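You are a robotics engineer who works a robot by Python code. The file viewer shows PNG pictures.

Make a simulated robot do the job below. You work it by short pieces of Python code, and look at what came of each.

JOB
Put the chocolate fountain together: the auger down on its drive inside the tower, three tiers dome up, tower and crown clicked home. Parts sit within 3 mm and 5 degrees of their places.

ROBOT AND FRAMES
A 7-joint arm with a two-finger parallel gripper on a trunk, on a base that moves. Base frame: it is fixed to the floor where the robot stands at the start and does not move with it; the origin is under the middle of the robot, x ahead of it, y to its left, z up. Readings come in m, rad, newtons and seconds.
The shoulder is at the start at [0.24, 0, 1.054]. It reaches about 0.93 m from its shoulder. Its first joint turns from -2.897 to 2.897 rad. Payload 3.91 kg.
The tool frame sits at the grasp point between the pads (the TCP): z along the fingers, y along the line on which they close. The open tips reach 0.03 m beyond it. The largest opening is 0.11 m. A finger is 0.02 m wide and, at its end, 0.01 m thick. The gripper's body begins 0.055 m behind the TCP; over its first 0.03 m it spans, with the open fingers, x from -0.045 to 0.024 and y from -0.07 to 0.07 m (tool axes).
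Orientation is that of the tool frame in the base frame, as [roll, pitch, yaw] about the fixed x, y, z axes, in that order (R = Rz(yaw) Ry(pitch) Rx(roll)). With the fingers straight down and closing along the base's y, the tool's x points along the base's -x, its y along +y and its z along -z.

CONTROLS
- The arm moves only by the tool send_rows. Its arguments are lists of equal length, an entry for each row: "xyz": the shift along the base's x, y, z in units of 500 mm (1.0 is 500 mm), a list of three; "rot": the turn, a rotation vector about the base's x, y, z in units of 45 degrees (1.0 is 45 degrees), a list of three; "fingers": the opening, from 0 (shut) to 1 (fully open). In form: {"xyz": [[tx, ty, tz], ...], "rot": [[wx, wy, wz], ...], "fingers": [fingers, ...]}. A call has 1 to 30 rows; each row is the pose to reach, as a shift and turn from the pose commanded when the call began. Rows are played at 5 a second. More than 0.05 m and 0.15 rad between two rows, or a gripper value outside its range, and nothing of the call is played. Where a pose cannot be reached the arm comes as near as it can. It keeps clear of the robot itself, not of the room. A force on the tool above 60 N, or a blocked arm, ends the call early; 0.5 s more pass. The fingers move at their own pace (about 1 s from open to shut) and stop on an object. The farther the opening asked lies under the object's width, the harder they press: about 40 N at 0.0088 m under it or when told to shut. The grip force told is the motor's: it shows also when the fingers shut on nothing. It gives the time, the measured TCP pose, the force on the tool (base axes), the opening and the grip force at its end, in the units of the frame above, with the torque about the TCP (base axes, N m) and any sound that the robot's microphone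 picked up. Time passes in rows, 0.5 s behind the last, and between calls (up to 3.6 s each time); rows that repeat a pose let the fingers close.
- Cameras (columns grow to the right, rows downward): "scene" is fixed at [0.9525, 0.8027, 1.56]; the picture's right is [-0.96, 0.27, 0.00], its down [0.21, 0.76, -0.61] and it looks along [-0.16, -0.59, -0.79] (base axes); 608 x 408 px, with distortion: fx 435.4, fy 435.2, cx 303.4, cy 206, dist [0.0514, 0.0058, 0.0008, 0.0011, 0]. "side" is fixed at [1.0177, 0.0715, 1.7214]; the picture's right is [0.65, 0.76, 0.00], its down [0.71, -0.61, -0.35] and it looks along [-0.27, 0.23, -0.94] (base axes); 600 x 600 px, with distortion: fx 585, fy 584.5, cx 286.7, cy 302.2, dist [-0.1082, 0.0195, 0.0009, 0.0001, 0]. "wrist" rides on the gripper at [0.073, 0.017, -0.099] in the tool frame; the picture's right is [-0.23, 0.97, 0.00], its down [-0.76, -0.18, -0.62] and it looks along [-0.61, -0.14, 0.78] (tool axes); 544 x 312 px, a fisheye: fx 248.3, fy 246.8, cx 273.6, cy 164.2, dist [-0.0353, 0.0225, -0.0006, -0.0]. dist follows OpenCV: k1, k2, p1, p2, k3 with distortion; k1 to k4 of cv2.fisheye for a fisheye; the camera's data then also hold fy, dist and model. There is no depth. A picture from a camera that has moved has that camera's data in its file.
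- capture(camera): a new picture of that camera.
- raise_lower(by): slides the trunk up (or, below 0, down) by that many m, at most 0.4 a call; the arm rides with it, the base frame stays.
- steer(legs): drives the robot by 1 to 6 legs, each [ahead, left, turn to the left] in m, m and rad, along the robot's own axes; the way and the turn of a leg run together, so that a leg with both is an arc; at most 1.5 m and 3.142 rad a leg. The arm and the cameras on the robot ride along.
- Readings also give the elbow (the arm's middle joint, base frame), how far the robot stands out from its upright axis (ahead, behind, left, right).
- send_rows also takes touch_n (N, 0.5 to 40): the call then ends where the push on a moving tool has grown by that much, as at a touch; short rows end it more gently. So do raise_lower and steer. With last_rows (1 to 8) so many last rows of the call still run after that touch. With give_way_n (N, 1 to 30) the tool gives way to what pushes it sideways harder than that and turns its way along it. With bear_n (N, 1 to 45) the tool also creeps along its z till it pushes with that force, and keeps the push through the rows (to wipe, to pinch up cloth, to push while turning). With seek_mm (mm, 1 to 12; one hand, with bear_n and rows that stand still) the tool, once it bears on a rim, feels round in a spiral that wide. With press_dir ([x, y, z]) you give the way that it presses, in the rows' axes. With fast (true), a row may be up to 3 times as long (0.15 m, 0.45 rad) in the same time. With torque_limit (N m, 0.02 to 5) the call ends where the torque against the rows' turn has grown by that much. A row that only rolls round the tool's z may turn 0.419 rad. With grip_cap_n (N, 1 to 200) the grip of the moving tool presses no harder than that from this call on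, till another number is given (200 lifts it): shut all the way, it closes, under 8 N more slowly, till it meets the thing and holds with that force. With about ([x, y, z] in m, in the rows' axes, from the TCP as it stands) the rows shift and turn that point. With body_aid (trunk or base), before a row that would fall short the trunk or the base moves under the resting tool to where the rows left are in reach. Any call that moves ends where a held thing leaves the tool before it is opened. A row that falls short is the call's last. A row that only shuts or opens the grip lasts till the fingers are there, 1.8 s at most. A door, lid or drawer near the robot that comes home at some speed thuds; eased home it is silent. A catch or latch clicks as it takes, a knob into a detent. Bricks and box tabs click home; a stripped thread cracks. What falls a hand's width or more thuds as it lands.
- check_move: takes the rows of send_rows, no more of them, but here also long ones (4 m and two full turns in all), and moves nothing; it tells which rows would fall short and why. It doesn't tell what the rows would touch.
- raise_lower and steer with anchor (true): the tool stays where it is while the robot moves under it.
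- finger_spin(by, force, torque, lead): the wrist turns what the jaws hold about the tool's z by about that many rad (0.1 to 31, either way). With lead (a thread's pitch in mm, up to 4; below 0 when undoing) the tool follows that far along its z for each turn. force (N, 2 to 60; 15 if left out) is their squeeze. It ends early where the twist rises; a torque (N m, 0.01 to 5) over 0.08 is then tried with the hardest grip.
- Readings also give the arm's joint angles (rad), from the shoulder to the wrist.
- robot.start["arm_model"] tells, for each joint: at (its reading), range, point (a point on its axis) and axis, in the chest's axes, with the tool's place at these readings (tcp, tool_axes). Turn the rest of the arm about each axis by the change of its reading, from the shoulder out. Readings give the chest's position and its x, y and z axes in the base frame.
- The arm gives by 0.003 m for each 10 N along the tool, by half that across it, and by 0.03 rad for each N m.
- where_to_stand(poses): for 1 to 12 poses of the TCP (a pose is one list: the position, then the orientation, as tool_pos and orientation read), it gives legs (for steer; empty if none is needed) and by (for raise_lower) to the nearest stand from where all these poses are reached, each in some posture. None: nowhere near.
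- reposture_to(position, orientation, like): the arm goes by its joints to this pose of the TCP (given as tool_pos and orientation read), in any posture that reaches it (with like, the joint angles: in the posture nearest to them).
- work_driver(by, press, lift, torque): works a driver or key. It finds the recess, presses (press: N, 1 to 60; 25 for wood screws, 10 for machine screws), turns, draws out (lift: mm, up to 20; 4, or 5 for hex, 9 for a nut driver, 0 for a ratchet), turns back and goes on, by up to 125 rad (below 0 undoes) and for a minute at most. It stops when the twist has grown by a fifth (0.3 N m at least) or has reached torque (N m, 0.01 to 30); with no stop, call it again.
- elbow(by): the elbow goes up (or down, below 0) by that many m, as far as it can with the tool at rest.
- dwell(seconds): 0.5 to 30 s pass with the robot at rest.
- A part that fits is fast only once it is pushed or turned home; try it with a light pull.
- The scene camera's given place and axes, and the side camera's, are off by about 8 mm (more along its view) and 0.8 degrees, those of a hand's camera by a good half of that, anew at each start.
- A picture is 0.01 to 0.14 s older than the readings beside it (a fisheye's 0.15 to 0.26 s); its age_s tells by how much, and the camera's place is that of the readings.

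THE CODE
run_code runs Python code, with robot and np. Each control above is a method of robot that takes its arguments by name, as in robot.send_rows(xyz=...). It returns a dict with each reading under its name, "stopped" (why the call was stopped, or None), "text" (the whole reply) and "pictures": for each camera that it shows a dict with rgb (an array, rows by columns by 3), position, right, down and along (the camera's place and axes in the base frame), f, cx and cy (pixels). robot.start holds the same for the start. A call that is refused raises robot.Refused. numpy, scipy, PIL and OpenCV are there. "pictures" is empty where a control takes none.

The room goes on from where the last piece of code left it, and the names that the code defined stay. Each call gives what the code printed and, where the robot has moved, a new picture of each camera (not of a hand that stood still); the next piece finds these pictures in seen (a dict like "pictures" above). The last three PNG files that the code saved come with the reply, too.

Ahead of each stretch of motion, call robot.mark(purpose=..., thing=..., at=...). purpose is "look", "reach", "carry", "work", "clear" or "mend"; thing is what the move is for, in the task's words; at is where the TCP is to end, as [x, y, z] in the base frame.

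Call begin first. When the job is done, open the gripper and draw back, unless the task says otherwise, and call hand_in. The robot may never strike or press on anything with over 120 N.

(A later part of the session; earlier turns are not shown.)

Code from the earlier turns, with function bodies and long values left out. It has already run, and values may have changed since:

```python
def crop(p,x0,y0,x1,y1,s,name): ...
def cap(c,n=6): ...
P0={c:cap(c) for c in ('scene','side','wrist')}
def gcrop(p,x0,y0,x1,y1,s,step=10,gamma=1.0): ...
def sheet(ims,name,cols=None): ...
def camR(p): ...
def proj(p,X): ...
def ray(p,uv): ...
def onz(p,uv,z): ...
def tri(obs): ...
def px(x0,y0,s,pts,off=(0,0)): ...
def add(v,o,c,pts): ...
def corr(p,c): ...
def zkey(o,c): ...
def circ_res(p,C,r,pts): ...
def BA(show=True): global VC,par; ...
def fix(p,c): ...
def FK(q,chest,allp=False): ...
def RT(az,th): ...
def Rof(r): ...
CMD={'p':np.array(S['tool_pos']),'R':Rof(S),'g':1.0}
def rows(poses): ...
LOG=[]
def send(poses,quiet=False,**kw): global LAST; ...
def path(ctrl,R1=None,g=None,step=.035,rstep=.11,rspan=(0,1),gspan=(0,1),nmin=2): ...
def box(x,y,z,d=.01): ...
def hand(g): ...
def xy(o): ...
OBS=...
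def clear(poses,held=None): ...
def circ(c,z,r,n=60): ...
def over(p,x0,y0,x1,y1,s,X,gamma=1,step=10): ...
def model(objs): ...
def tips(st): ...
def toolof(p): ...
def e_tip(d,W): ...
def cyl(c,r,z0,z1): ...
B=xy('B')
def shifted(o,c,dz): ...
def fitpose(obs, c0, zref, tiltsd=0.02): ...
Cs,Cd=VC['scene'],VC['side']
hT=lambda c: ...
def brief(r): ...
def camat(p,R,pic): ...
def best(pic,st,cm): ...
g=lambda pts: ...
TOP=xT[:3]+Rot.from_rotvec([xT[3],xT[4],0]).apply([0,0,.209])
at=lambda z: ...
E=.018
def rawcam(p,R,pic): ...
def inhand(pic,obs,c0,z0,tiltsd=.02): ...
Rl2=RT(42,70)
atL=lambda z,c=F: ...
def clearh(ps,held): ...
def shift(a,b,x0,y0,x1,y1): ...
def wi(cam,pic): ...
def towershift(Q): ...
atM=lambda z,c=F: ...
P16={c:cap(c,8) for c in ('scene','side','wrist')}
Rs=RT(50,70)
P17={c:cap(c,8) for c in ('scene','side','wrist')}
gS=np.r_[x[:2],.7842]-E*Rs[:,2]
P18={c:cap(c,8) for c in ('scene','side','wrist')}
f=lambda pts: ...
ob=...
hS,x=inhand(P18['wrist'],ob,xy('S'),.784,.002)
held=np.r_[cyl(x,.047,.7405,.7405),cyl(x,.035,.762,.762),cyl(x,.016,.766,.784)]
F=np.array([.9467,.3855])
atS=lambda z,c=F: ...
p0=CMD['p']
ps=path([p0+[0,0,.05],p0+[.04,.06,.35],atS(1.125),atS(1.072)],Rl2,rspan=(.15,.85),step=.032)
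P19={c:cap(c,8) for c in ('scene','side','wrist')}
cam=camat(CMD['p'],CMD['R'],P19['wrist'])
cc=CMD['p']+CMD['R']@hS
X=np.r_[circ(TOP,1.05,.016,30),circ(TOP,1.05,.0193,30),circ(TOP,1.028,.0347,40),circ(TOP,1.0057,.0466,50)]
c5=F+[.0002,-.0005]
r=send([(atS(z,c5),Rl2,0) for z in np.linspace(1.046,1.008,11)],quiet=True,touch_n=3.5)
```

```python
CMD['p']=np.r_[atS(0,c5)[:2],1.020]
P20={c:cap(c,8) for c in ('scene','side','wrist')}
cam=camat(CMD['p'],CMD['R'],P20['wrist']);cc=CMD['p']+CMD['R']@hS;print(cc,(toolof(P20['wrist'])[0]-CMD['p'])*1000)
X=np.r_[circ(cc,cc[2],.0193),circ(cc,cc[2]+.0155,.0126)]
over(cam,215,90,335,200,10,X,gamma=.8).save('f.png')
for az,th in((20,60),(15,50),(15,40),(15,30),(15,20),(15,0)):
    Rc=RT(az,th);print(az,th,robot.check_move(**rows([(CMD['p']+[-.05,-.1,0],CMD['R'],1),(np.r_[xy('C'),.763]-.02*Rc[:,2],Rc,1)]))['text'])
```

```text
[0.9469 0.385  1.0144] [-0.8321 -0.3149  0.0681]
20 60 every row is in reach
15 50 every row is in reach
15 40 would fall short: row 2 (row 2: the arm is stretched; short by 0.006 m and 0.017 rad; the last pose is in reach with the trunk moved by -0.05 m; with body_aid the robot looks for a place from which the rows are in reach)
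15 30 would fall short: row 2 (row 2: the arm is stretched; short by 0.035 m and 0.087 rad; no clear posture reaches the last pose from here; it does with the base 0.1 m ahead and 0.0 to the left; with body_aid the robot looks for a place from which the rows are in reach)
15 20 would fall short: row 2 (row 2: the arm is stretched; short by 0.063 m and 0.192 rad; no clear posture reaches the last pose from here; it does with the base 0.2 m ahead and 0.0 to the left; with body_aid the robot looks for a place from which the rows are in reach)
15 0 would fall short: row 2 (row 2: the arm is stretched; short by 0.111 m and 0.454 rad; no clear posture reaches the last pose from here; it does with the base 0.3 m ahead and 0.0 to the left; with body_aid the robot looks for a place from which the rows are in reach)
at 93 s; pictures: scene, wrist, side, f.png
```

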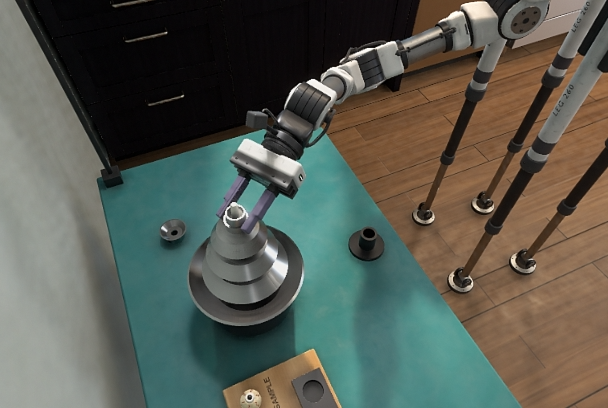

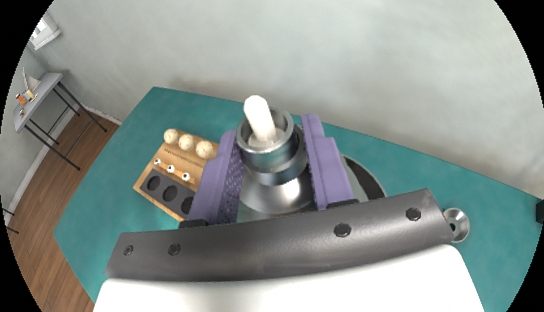

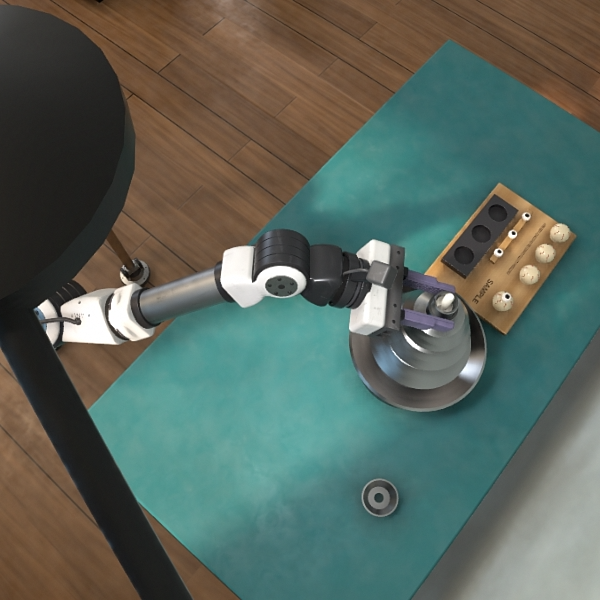

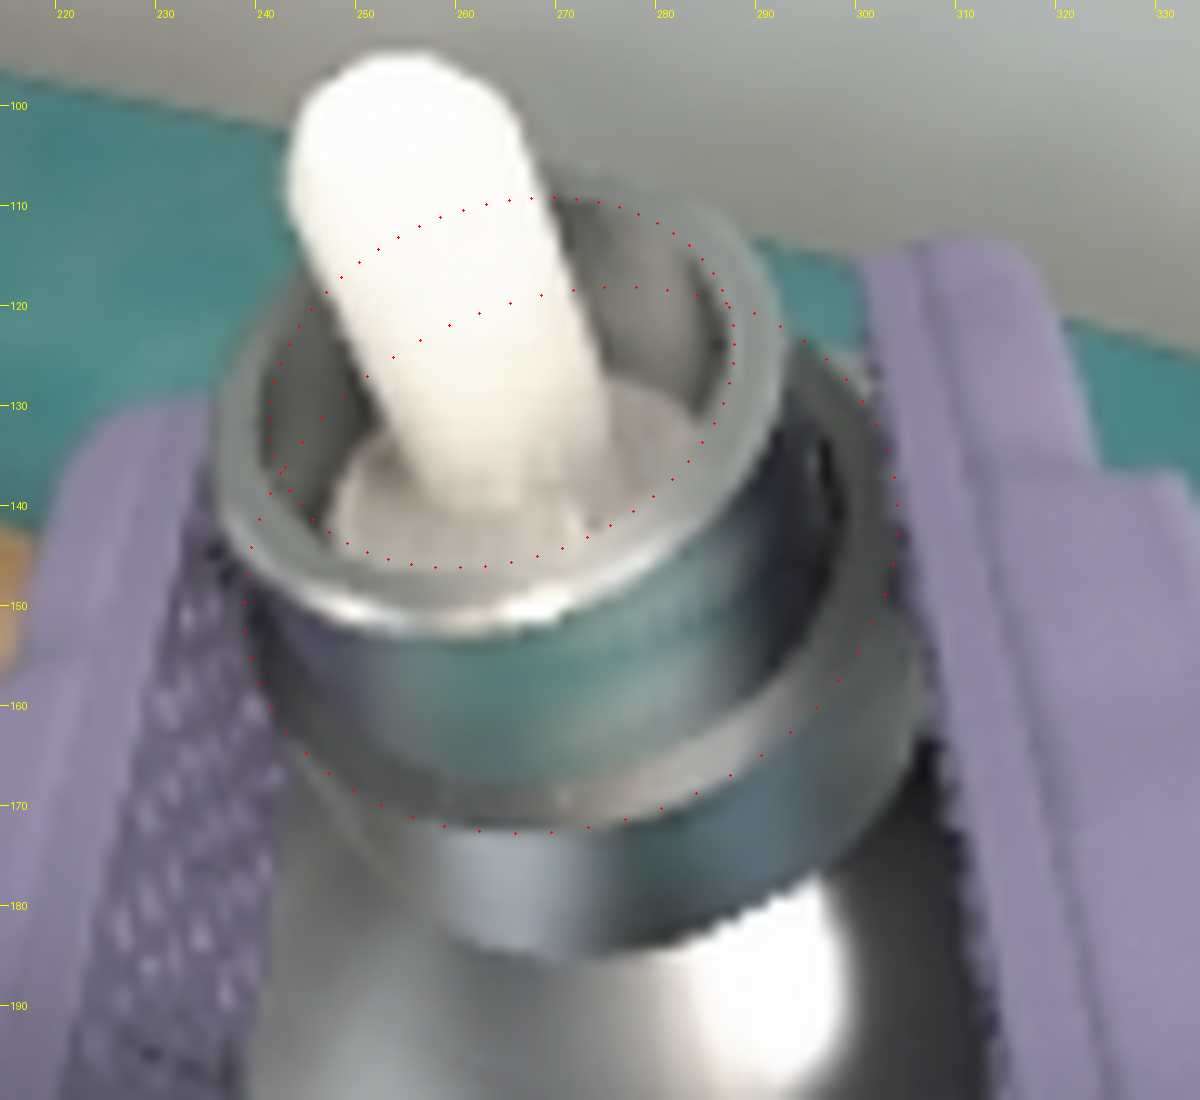

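```python
robot.mark(purpose='clear',thing='small tier',at=(CMD['p']-.07*CMD['R'][:,2]).tolist())
r=send([(CMD['p'],Rl2,.56)],quiet=True);brief(r)
OBS['S']=(B,.047,.99);OBS['T']=(B,.0193,1.013)
Rc=RT(24,62);gC=np.r_[xy('C'),.765]-E*Rc[:,2];pre=gC-.035*Rc[:,2]+[0,0,.02]
p0=CMD['p']
ps=path([p0-.085*Rl2[:,2],np.array([.93,.2,1.02]),pre+[-.015,-.005,.08],pre],Rc,.78,rspan=(.15,.9),gspan=(0,.5))
if clear(ps)>.005 and r['finger_gap']>.055:
    robot.mark(purpose='reach',thing='crown',at=gC.tolist());send(ps)
P21={c:cap(c,8) for c in ('scene','side','wrist')}
cam=camat(CMD['p'],CMD['R'],P21['wrist'])
over(cam,215,100,345,215,9,model('C')).save('f.png')
towershift(P21)
```

```text
t 93.5 cmd [ 934.1  373.4 1020. ] pos [ 935.3  372.3 1018.1] F [-0.18, -0.35, 0.26] T [0.01, -0.02, 0.0] gap 0.0618 None ['heard: pop']
16 rows; clearance {'A': 0.216, 'B': 0.059, 'C': 0.027, 'tab': 0.047, 'T': 0.011, 'Ag': 0.025, 'T2': 0.015, 'L': 0.077, 'M': 0.067, 'S': 0.012} every row is in reach
time: 97.0 | tool_pos: [1.0392, 0.1736, 0.8081] | orientation: [-3.136, -1.08, 0.413] | contact_force: [-0.6, 0.7, -0.3] | torque: [0.01, 0.0, 0.0] | finger_gap: 0.0861 | grasp_force: 0.1 | joint angles: [0.29, 1.014, -0.997, 1.045, -2.512, 0.634, 0.197] | elbow: [0.5511, -0.0621, 0.8785] | joints allow a turn about the tool's z of: [3.316, -4.887] | chest position: [0.1396, 0.0004, 1.0564]
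  err mm [ 0.4  0.7 -1.8] rot mrad [ 1.6  3.  -0.9]
[0.0464 0.0703] 0.98 [-0.0258  0.0109] 0.99 [-0.0377  0.0347 -0.1535]
at 97 s; pictures: scene, wrist, side, f.png
```

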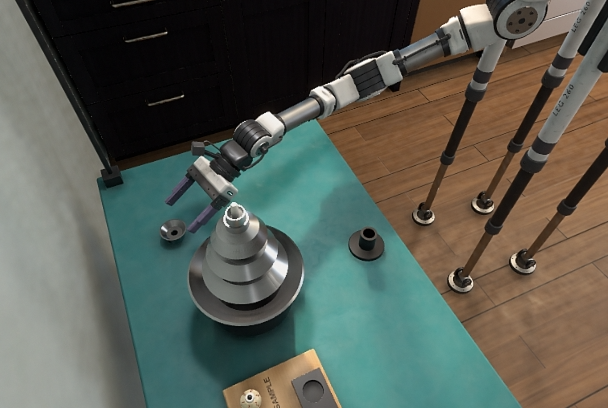

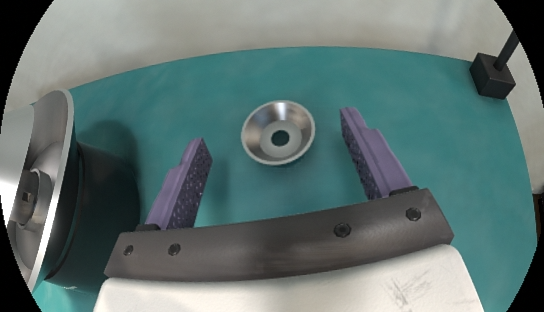

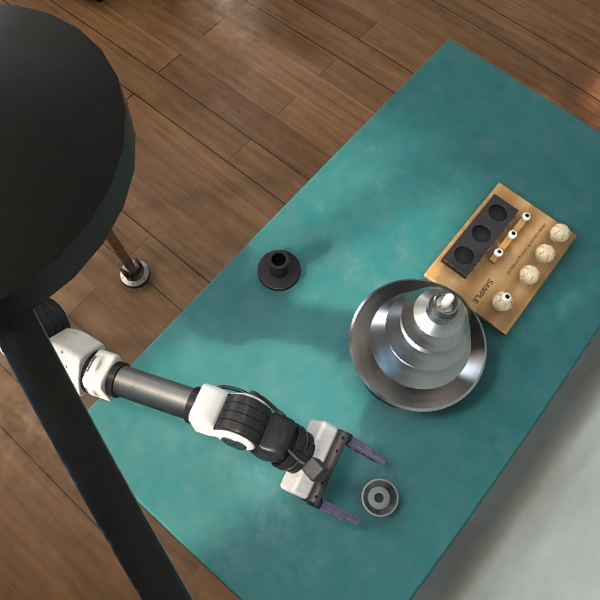

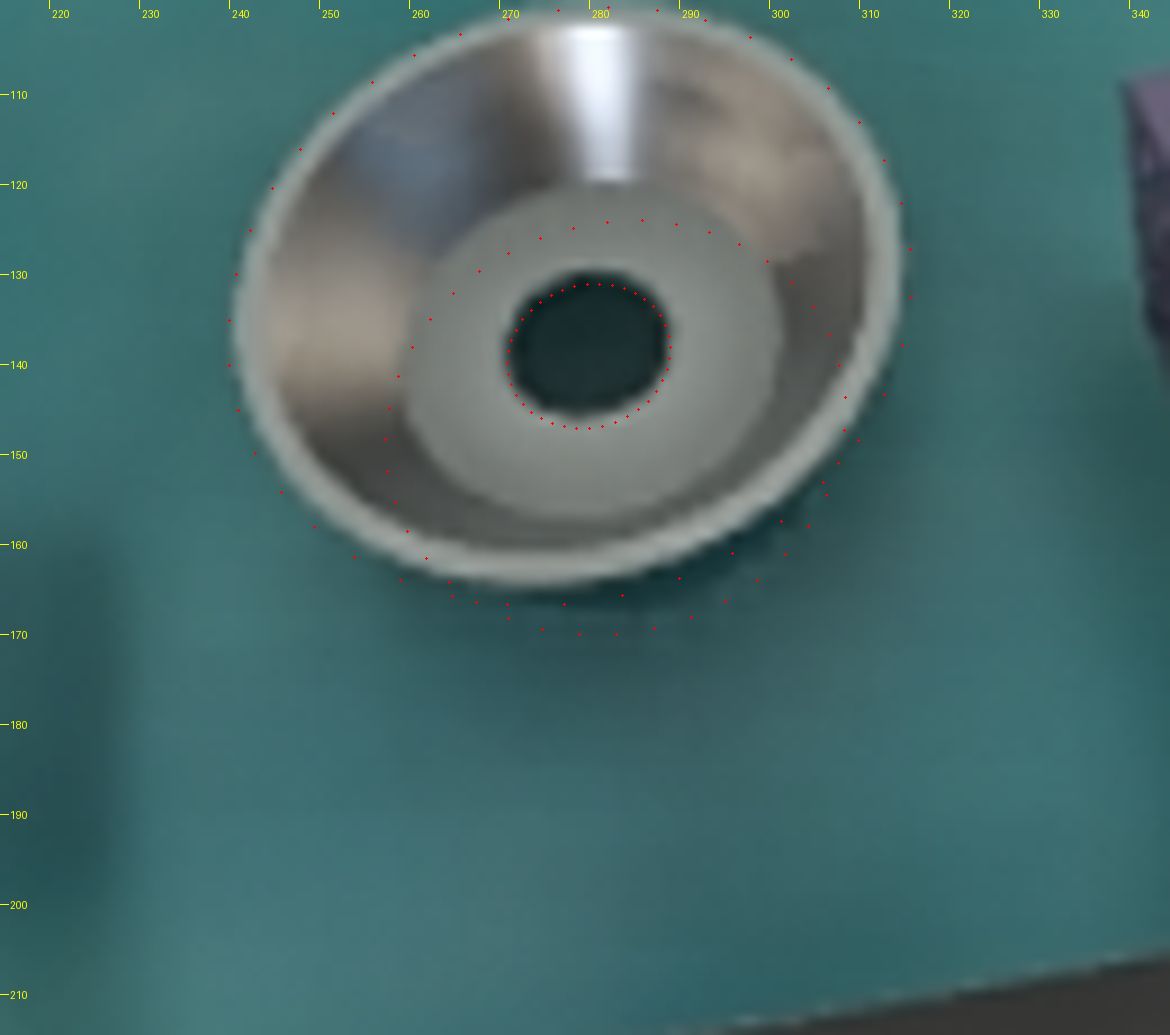

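```python
e1=toolof(P21['wrist'])[0]-CMD['p'];e2=np.array(LAST['tool_pos'])-CMD['p'];print(e1*1000,e2*1000)
CMD['p']=CMD['p']+[0,0,(e1[2]+e2[2])/2-.0007]
cam=camat(CMD['p'],CMD['R'],P21['wrist'])
f=lambda pts:px(215,100,9,pts)
obC=[(0,.029,f([(231,325),(290,165),(420,55),(610,5),(770,45),(903,260),(850,435),(700,553),(530,588),(330,520)])),(-.013,.0075,f([(501,350),(595,266),(673,335),(580,421)]))]
x=fitpose([(cam,*o) for o in obC],xy('C'),.765,.002)
gC=np.r_[x[:2],.7638]-E*Rc[:,2]
ps=path([gC+[0,0,.008],gC],Rc,.66,step=.015)
if np.linalg.norm(x[:2]-xy('C'))<.005:
  r=send(ps,quiet=True,grip_cap_n=16);brief(r)
  if abs(r['contact_force'][2])<2:
    r=send([(gC,Rc,0)]);
P22={c:cap(c,8) for c in ('scene','side','wrist')}
cam=camat(CMD['p'],CMD['R'],P22['wrist'])
over(cam,215,95,335,205,10,np.r_[circ(x,x[2],.029),circ(x,x[2]-.013,.0075,20)]).save('f.png')
```

```text
[ 0.8181  0.0421 -1.5937] [ 0.4125  0.6546 -1.782 ]
fit [1082.2  192.2  763.2    0.2    0. ] sd [0.3 0.2 0.6 2.  2. ] rms 1.05
t 98.2 cmd [1067.7  185.7  772.3] pos [1067.   186.4  772.5] F [-0.4, -0.1, -0.1] T [0.04, 0.03, 0.02] gap 0.074 None []
time: 99.8 | tool_pos: [1.0669, 0.1861, 0.7726] | orientation: [-3.134, -1.079, 0.413] | contact_force: [0.1, -0.5, -0.6] | mean force: [-0.1, -0.15, -0.03] | torque: [-0.02, 0.01, 0.01] | finger_gap: 0.0553 | grasp_force: 13.1 | joint angles: [0.152, 1.079, -0.993, 0.74, -2.363, 0.466, 0.065] | elbow: [0.5682, -0.0196, 0.9023] | joints allow a turn about the tool's z of: [3.491, -4.887] | chest position: [0.1396, 0.0004, 1.0564]
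  err mm [-0.8  0.4  0.3] rot mrad [2.  4.3 0.8]
at 100 s; pictures: scene, wrist, side, f.png
```

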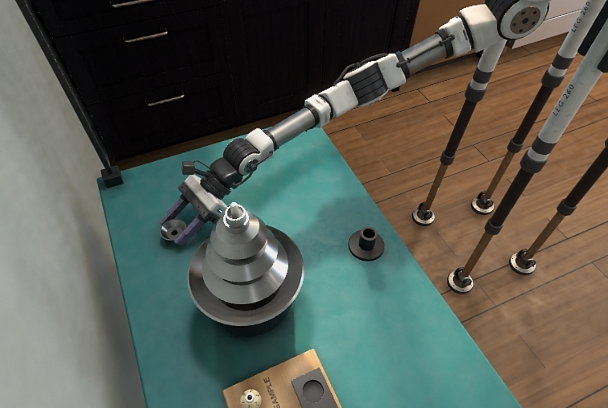

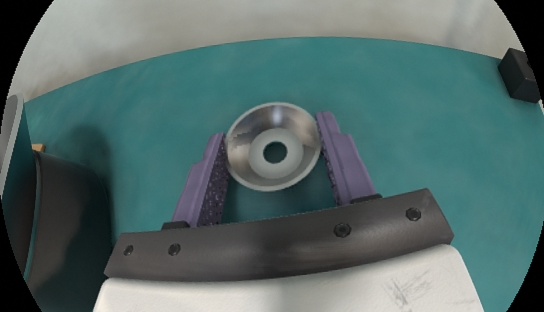

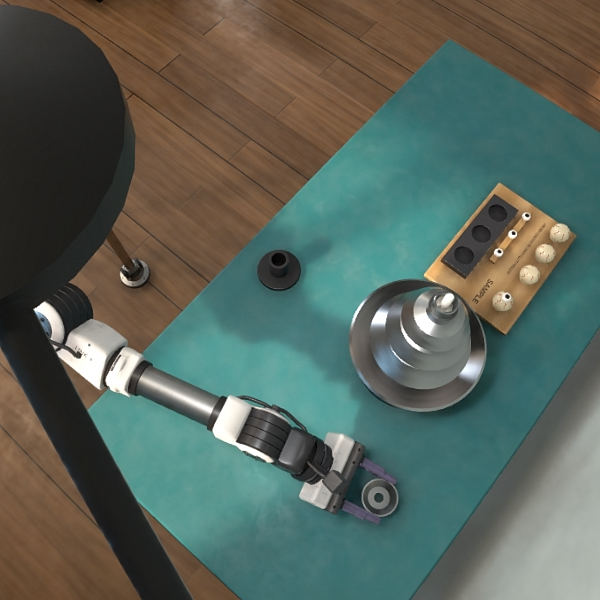

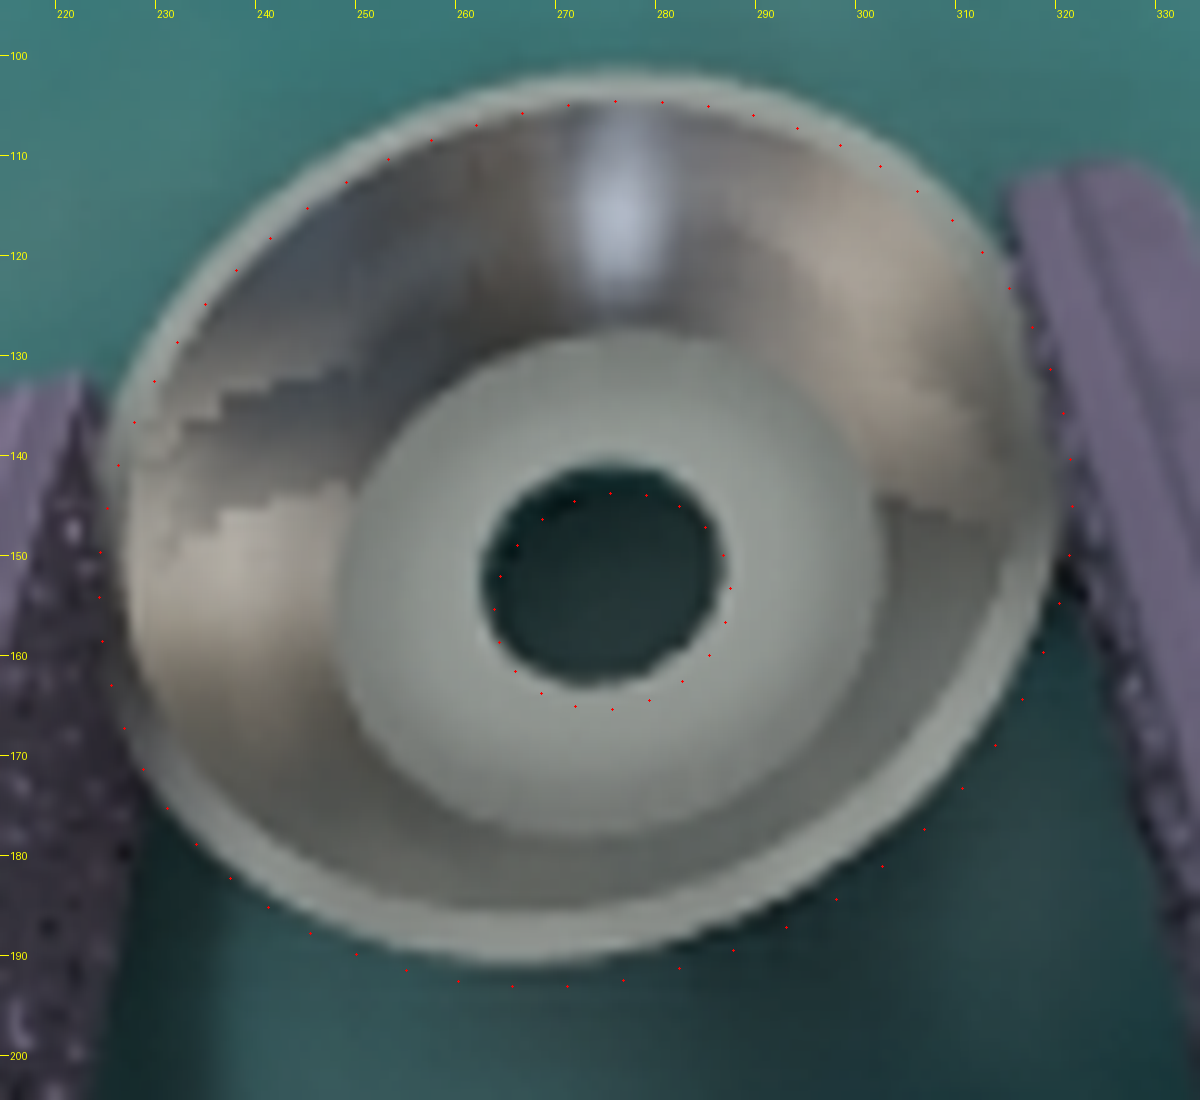

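```python
f=lambda pts:px(215,95,10,pts)
obC=[(0,.029,f([(130,360),(250,210),(430,100),(620,66),(800,98),(950,190),(1050,580),(940,775),(750,915),(520,967),(300,915),(160,800)])),(-.013,.0075,f([(479,585),(520,493),(610,461),(695,492),(727,565),(690,645),(590,689),(510,660)]))]
inhand(P22['wrist'],obC,xy('C'),.765,.1)
hC,x=inhand(P22['wrist'],obC,xy('C'),.765,.002)
OBS.pop('C')
held=np.r_[cyl(x,.02,.7405,.752),cyl(x,.029,.765,.765)]
Rc2=RT(42,62);F=np.array([.9469,.3852]);atC=lambda z,c=F:np.r_[c,z]-Rc2@hC
p0=CMD['p']
ps=path([p0+[0,0,.05],p0+[-.04,.04,.35],atC(1.115),atC(1.067)],Rc2,rspan=(.15,.85),step=.03)
if clearh(ps[2:],held)>.005:
    robot.mark(purpose='carry',thing='crown',at=atC(1.043).tolist());r=send(ps)
P23={c:cap(c,8) for c in ('scene','side','wrist')}
cam=camat(CMD['p'],CMD['R'],P23['wrist']);cc=CMD['p']+CMD['R']@hC
X=np.r_[circ(cc,cc[2],.029),circ(cc,cc[2]-.013,.0075,20),circ(F,1.048,.004,12)]
over(cam,215,95,335,205,10,X,gamma=.8).save('f.png')
print((toolof(P23['wrist'])[0]-CMD['p'])*1000)
X=np.r_[circ(TOP,1.0675,.029,50),circ(TOP,1.0545,.0075,20)]
sheet([over(wi(Cs,P23['scene']),205,175,265,230,13,X),over(wi(Cd,P23['side']),422,260,485,325,12,X)],'e.png')
```

```text
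fit [1082.5  192.5  766.4   -7.5   -8.5] sd [ 0.2  0.2  0.5  8.8 10.3] rms 0.84
in hand [ 2.5 -0.2 17.1]
fit [1082.5  192.4  766.5   -0.4   -0.3] sd [0.1 0.1 0.3 2.  2. ] rms 0.88
in hand [ 2.6 -0.1 17. ]
20 rows; clearance {'A': 0.22, 'B': 0.051, 'tab': 0.035, 'T': 0.028, 'Ag': 0.013, 'T2': 0.014, 'L': 0.077, 'M': 0.088, 'S': 0.051} every row is in reach
time: 104.5 | tool_pos: [0.9345, 0.3746, 1.0738] | orientation: [3.14, -1.078, 0.737] | contact_force: [-0.1, 0.5, -0.8] | torque: [0.01, 0.03, 0.01] | finger_gap: 0.0553 | grasp_force: 13.5 | joint angles: [0.094, 1.407, -0.988, 1.246, -2.236, 1.009, 0.286] | elbow: [0.5982, -0.0049, 1.0166] | joints allow a turn about the tool's z of: [3.142, -3.491] | chest position: [0.1397, 0.0004, 1.0564]
  err mm [-0.4  0.3  1.1] rot mrad [-3.3  2.5  2.6]
[0.8888 0.2258 0.9862]
at 105 s; pictures: scene, wrist, side, f.png, e.png
```

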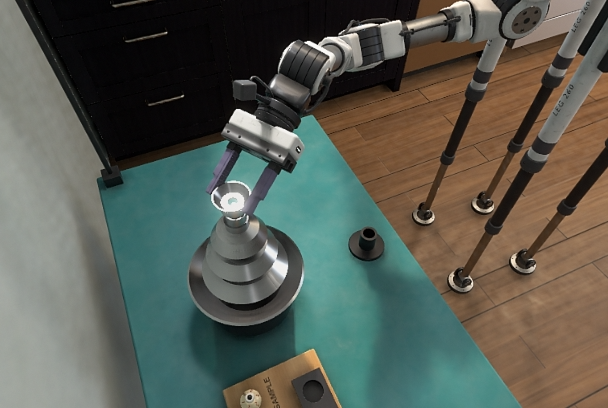

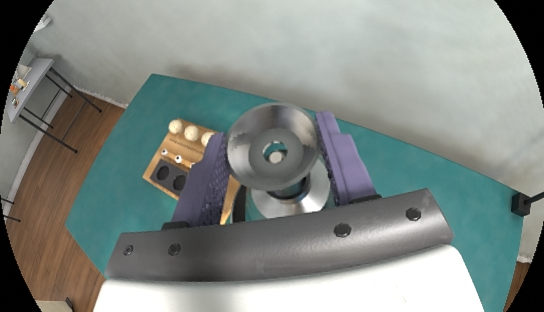

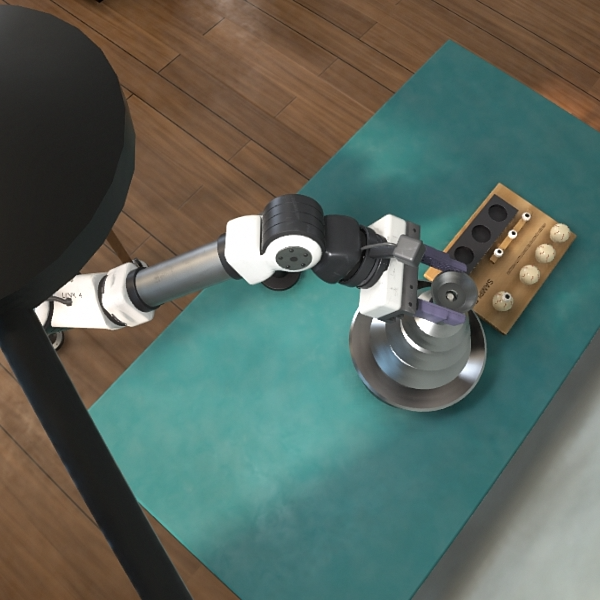

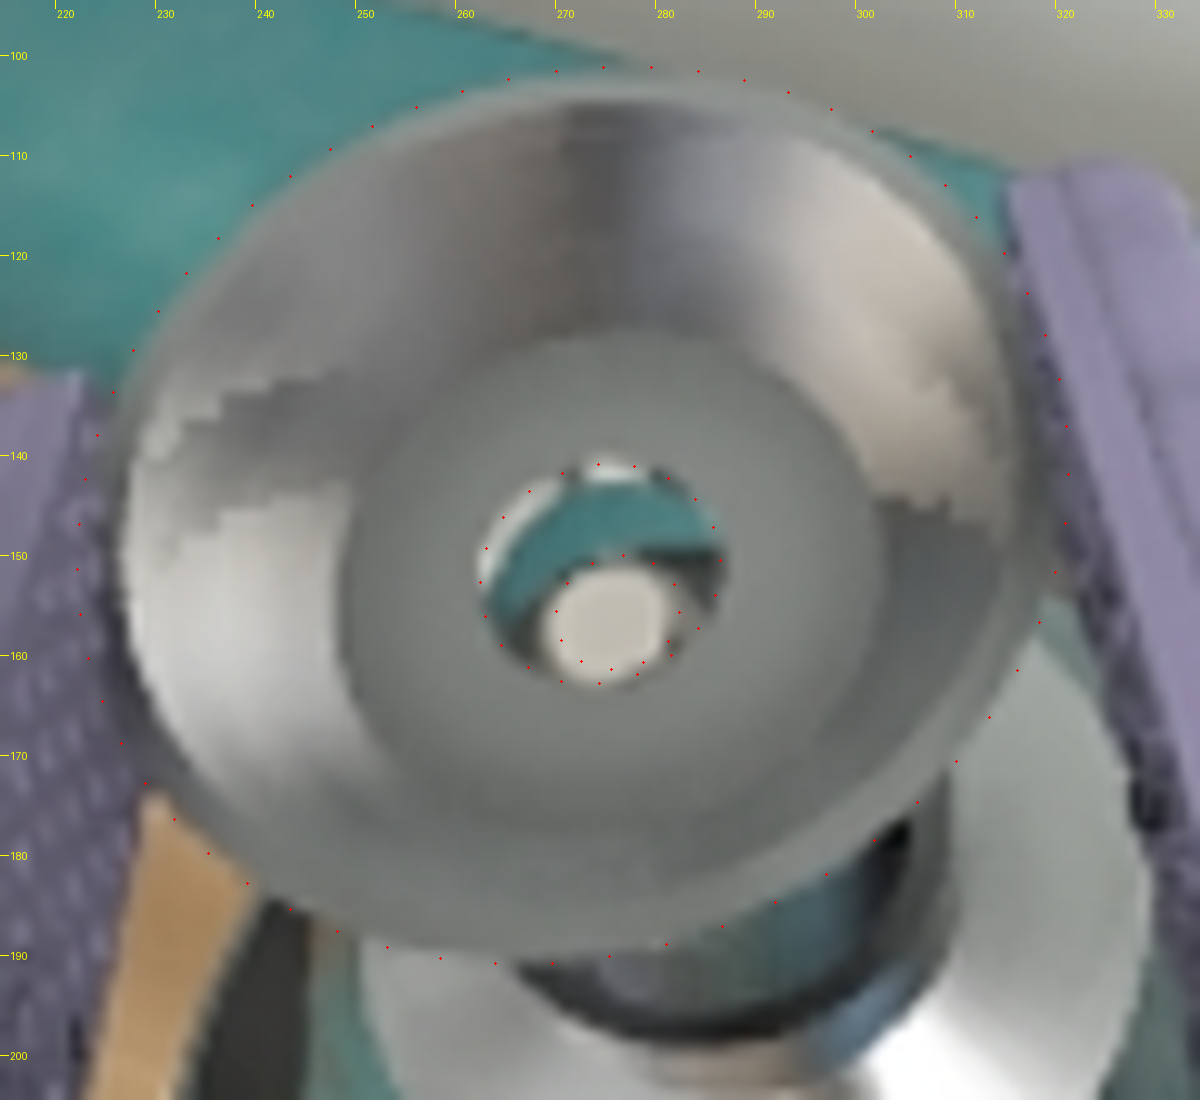

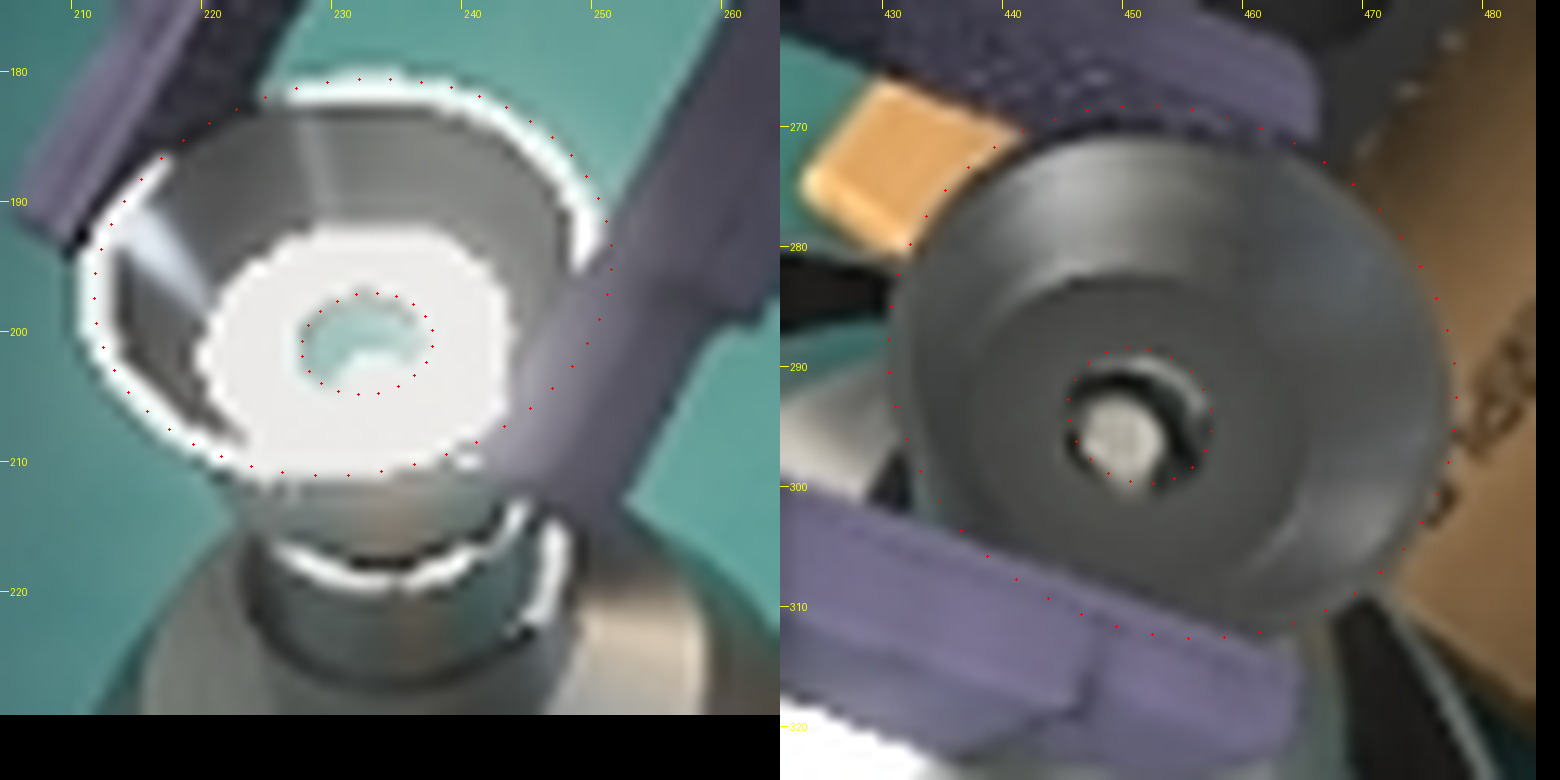

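```python
c6=F+[-.0001,0]
r=send([(atC(z,c6),Rc2,0) for z in (1.063,1.059,1.056,1.053,1.050,1.048)],quiet=True);brief(r)
if np.linalg.norm(r['contact_force'])<2.5:
    robot.mark(purpose='work',thing='crown',at=atC(1.043).tolist())
    for z in (1.044,1.042,1.040,1.038,1.036):
        r=send([(atC(z,c6),Rc2,0)],quiet=True);brief(r)
        if r['contact_force'][2]>8 or np.hypot(*r['contact_force'][:2])>3.5: break
```

```text
t 106.1 cmd [ 934.8  374.3 1053.7] pos [ 934.3  374.6 1055.2] F [-0.4, 0.1, 0.1] T [-0.02, -0.01, 0.01] gap 0.0553 None ['heard: snap']
t 106.8 cmd [ 934.8  374.3 1049.7] pos [ 933.9  375.9 1051.6] F [-0.3, -0.3, 0.9] T [0.01, 0.02, 0.0] gap 0.0553 None ['heard: pop']
t 107.3 cmd [ 934.8  374.3 1047.7] pos [ 933.7  374.2 1050.6] F [-1.6, -0.3, 3.1] T [0.13, 0.04, -0.05] gap 0.0553 None ['heard: snap, snap']
t 107.8 cmd [ 934.8  374.3 1045.7] pos [ 933.7  374.2 1050.5] F [0.3, 1.2, 6.1] T [0.12, 0.03, -0.04] gap 0.0553 None []
t 108.2 cmd [ 934.8  374.3 1043.7] pos [ 933.7  374.3 1050.4] F [-1.2, -1.0, 8.7] T [0.11, 0.01, -0.05] gap 0.0554 None []
at 108 s; pictures: scene, wrist, side
```

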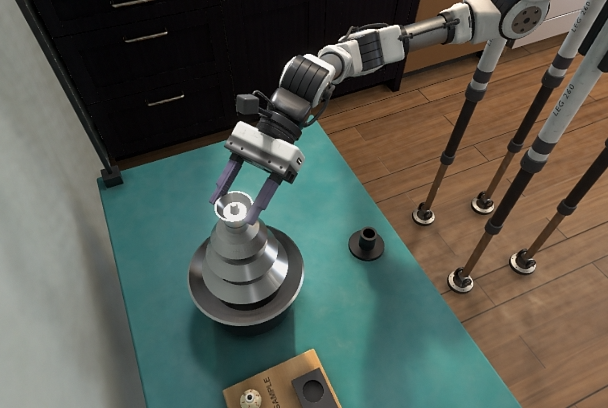

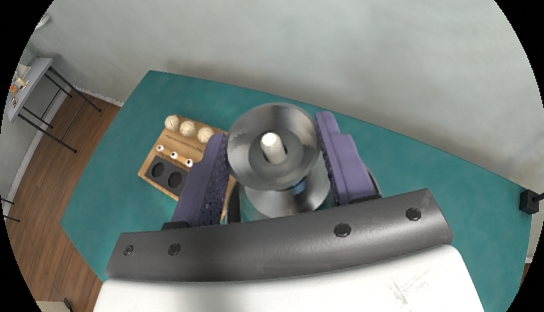

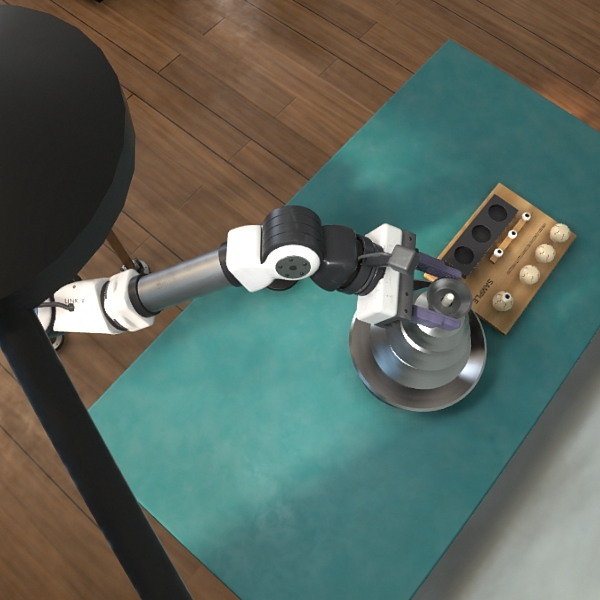

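```python
robot.mark(purpose='clear',thing='crown',at=(CMD['p']-.16*Rc2[:,2]+[0,0,.02]).tolist())
r=send([(CMD['p'],Rc2,.75)],quiet=True);brief(r)
```

```text
t 109.8 cmd [ 934.8  374.3 1043.7] pos [ 933.7  374.1 1050.2] F [-0.01, -0.06, 0.37] T [-0.01, 0.02, -0.01] gap 0.082 None []
at 110 s; pictures: scene, wrist, side
```

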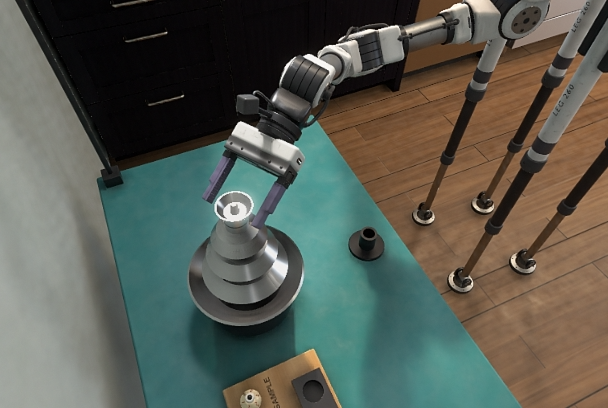

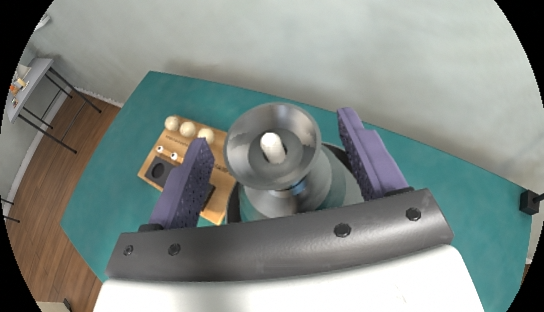

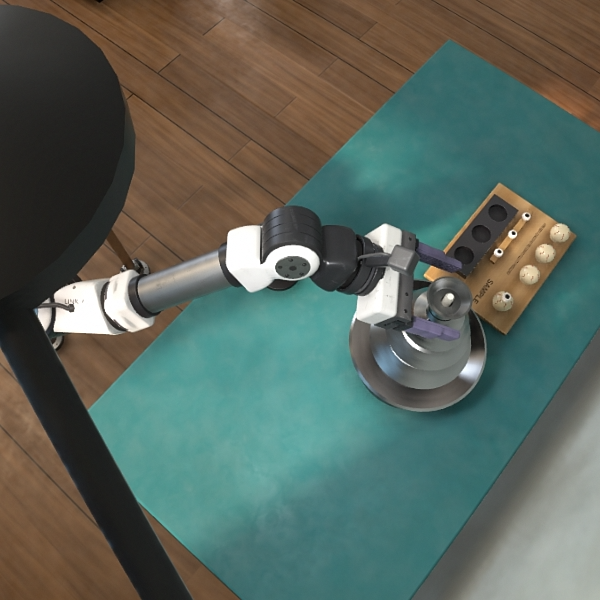

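```python
r=send(path([CMD['p']-.16*Rc2[:,2]+[0,0,.02]],g=1.0,step=.028),quiet=True);brief(r)
print([ (q['time'],q.get('heard')) for q in LOG if q.get('heard')])
P24={c:cap(c,8) for c in ('scene','side','wrist')}
cF=np.array([.9475,.3853])
X=np.r_[circ(cF,.9165-.0445,.0778),circ(cF,.965-.0445,.062),circ(cF,1.012-.0445,.0466),circ(cF,1.044,.029,40),circ(cF,1.048,.004,10),circ(cF,.8493,.108,70)]
sheet([over(wi(Cs,P24['scene']),180,180,315,335,7,X),over(wi(Cd,P24['side']),340,265,495,420,7,X)],'e.png')
over(fix(P24['wrist'],'wrist'),190,50,400,220,6,X).save('f.png')
```

```text
t 111.9 cmd [ 829.8  279.8 1138.8] pos [ 829.7  279.2 1139.9] F [0.0, 0.6, 0.2] T [0.0, 0.05, 0.03] gap 0.1087 None []
[(14.3, 'snap'), (16.3, 'pop'), (19.4, 'snap'), (56.6, 'pop'), (57.7, 'snap'), (93.5, 'pop'), (106.1, 'snap'), (106.8, 'pop'), (107.3, 'snap, snap')]
at 112 s; pictures: scene, wrist, side, f.png
```

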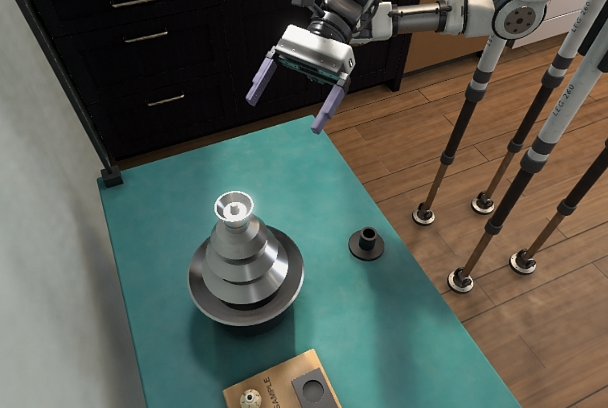

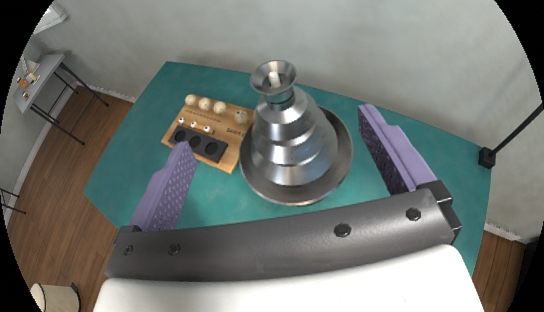

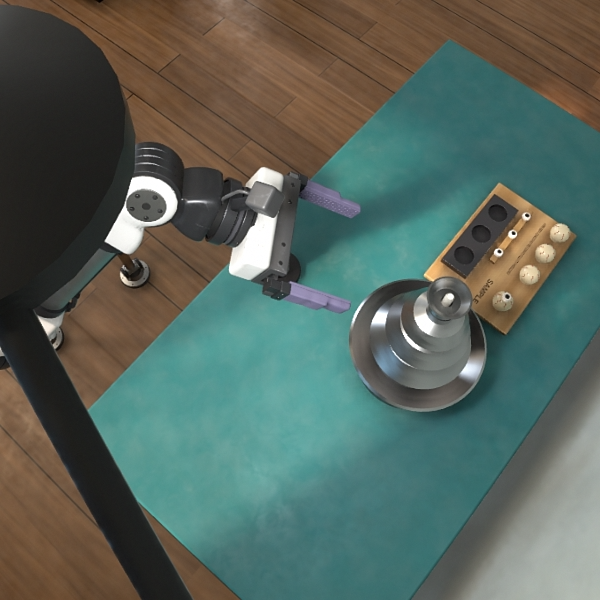

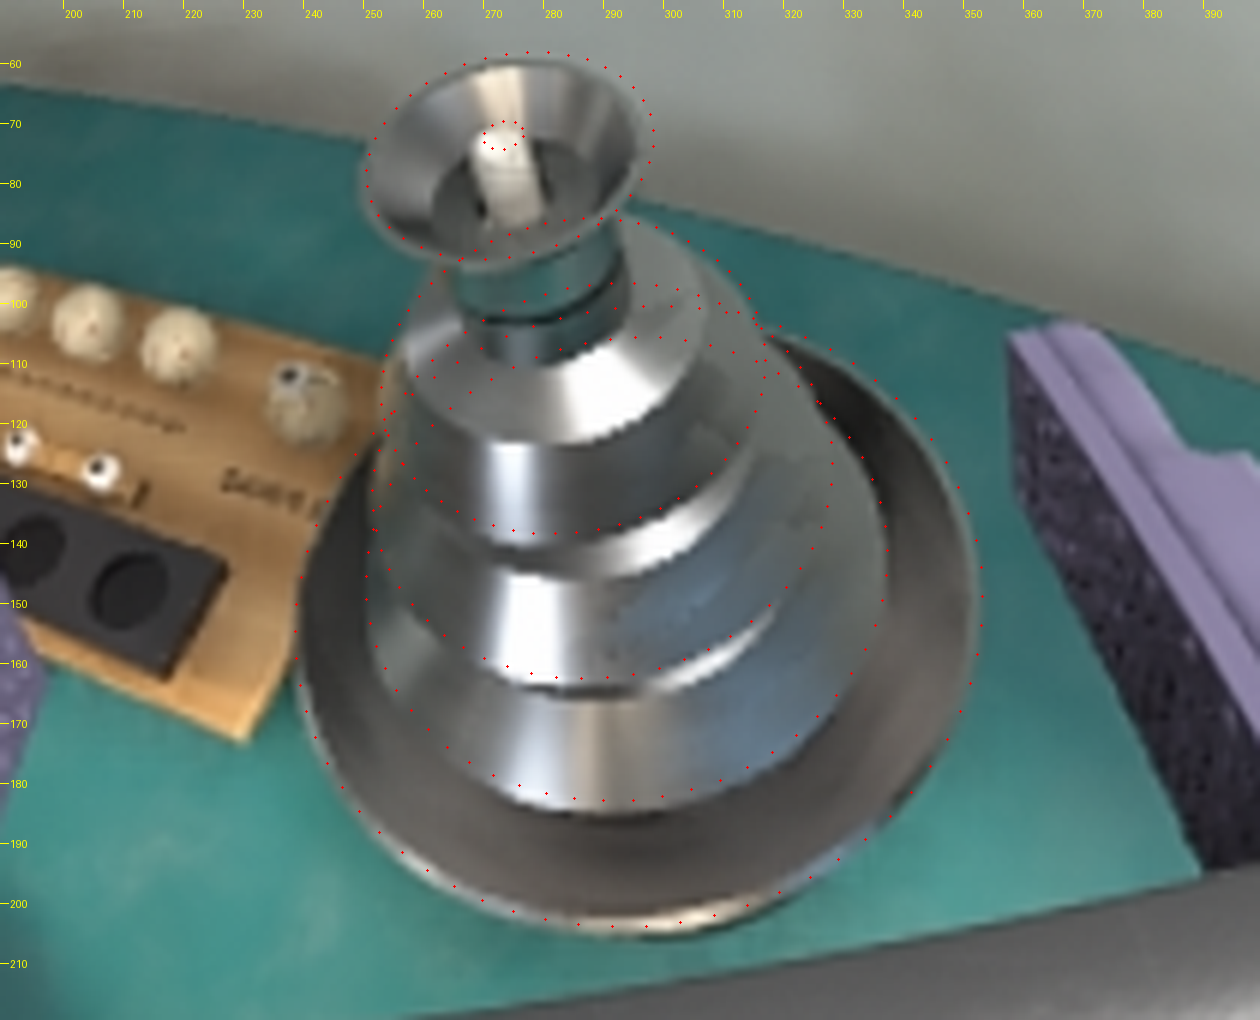

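Request:
hand_in()

```text
Handed in.
```

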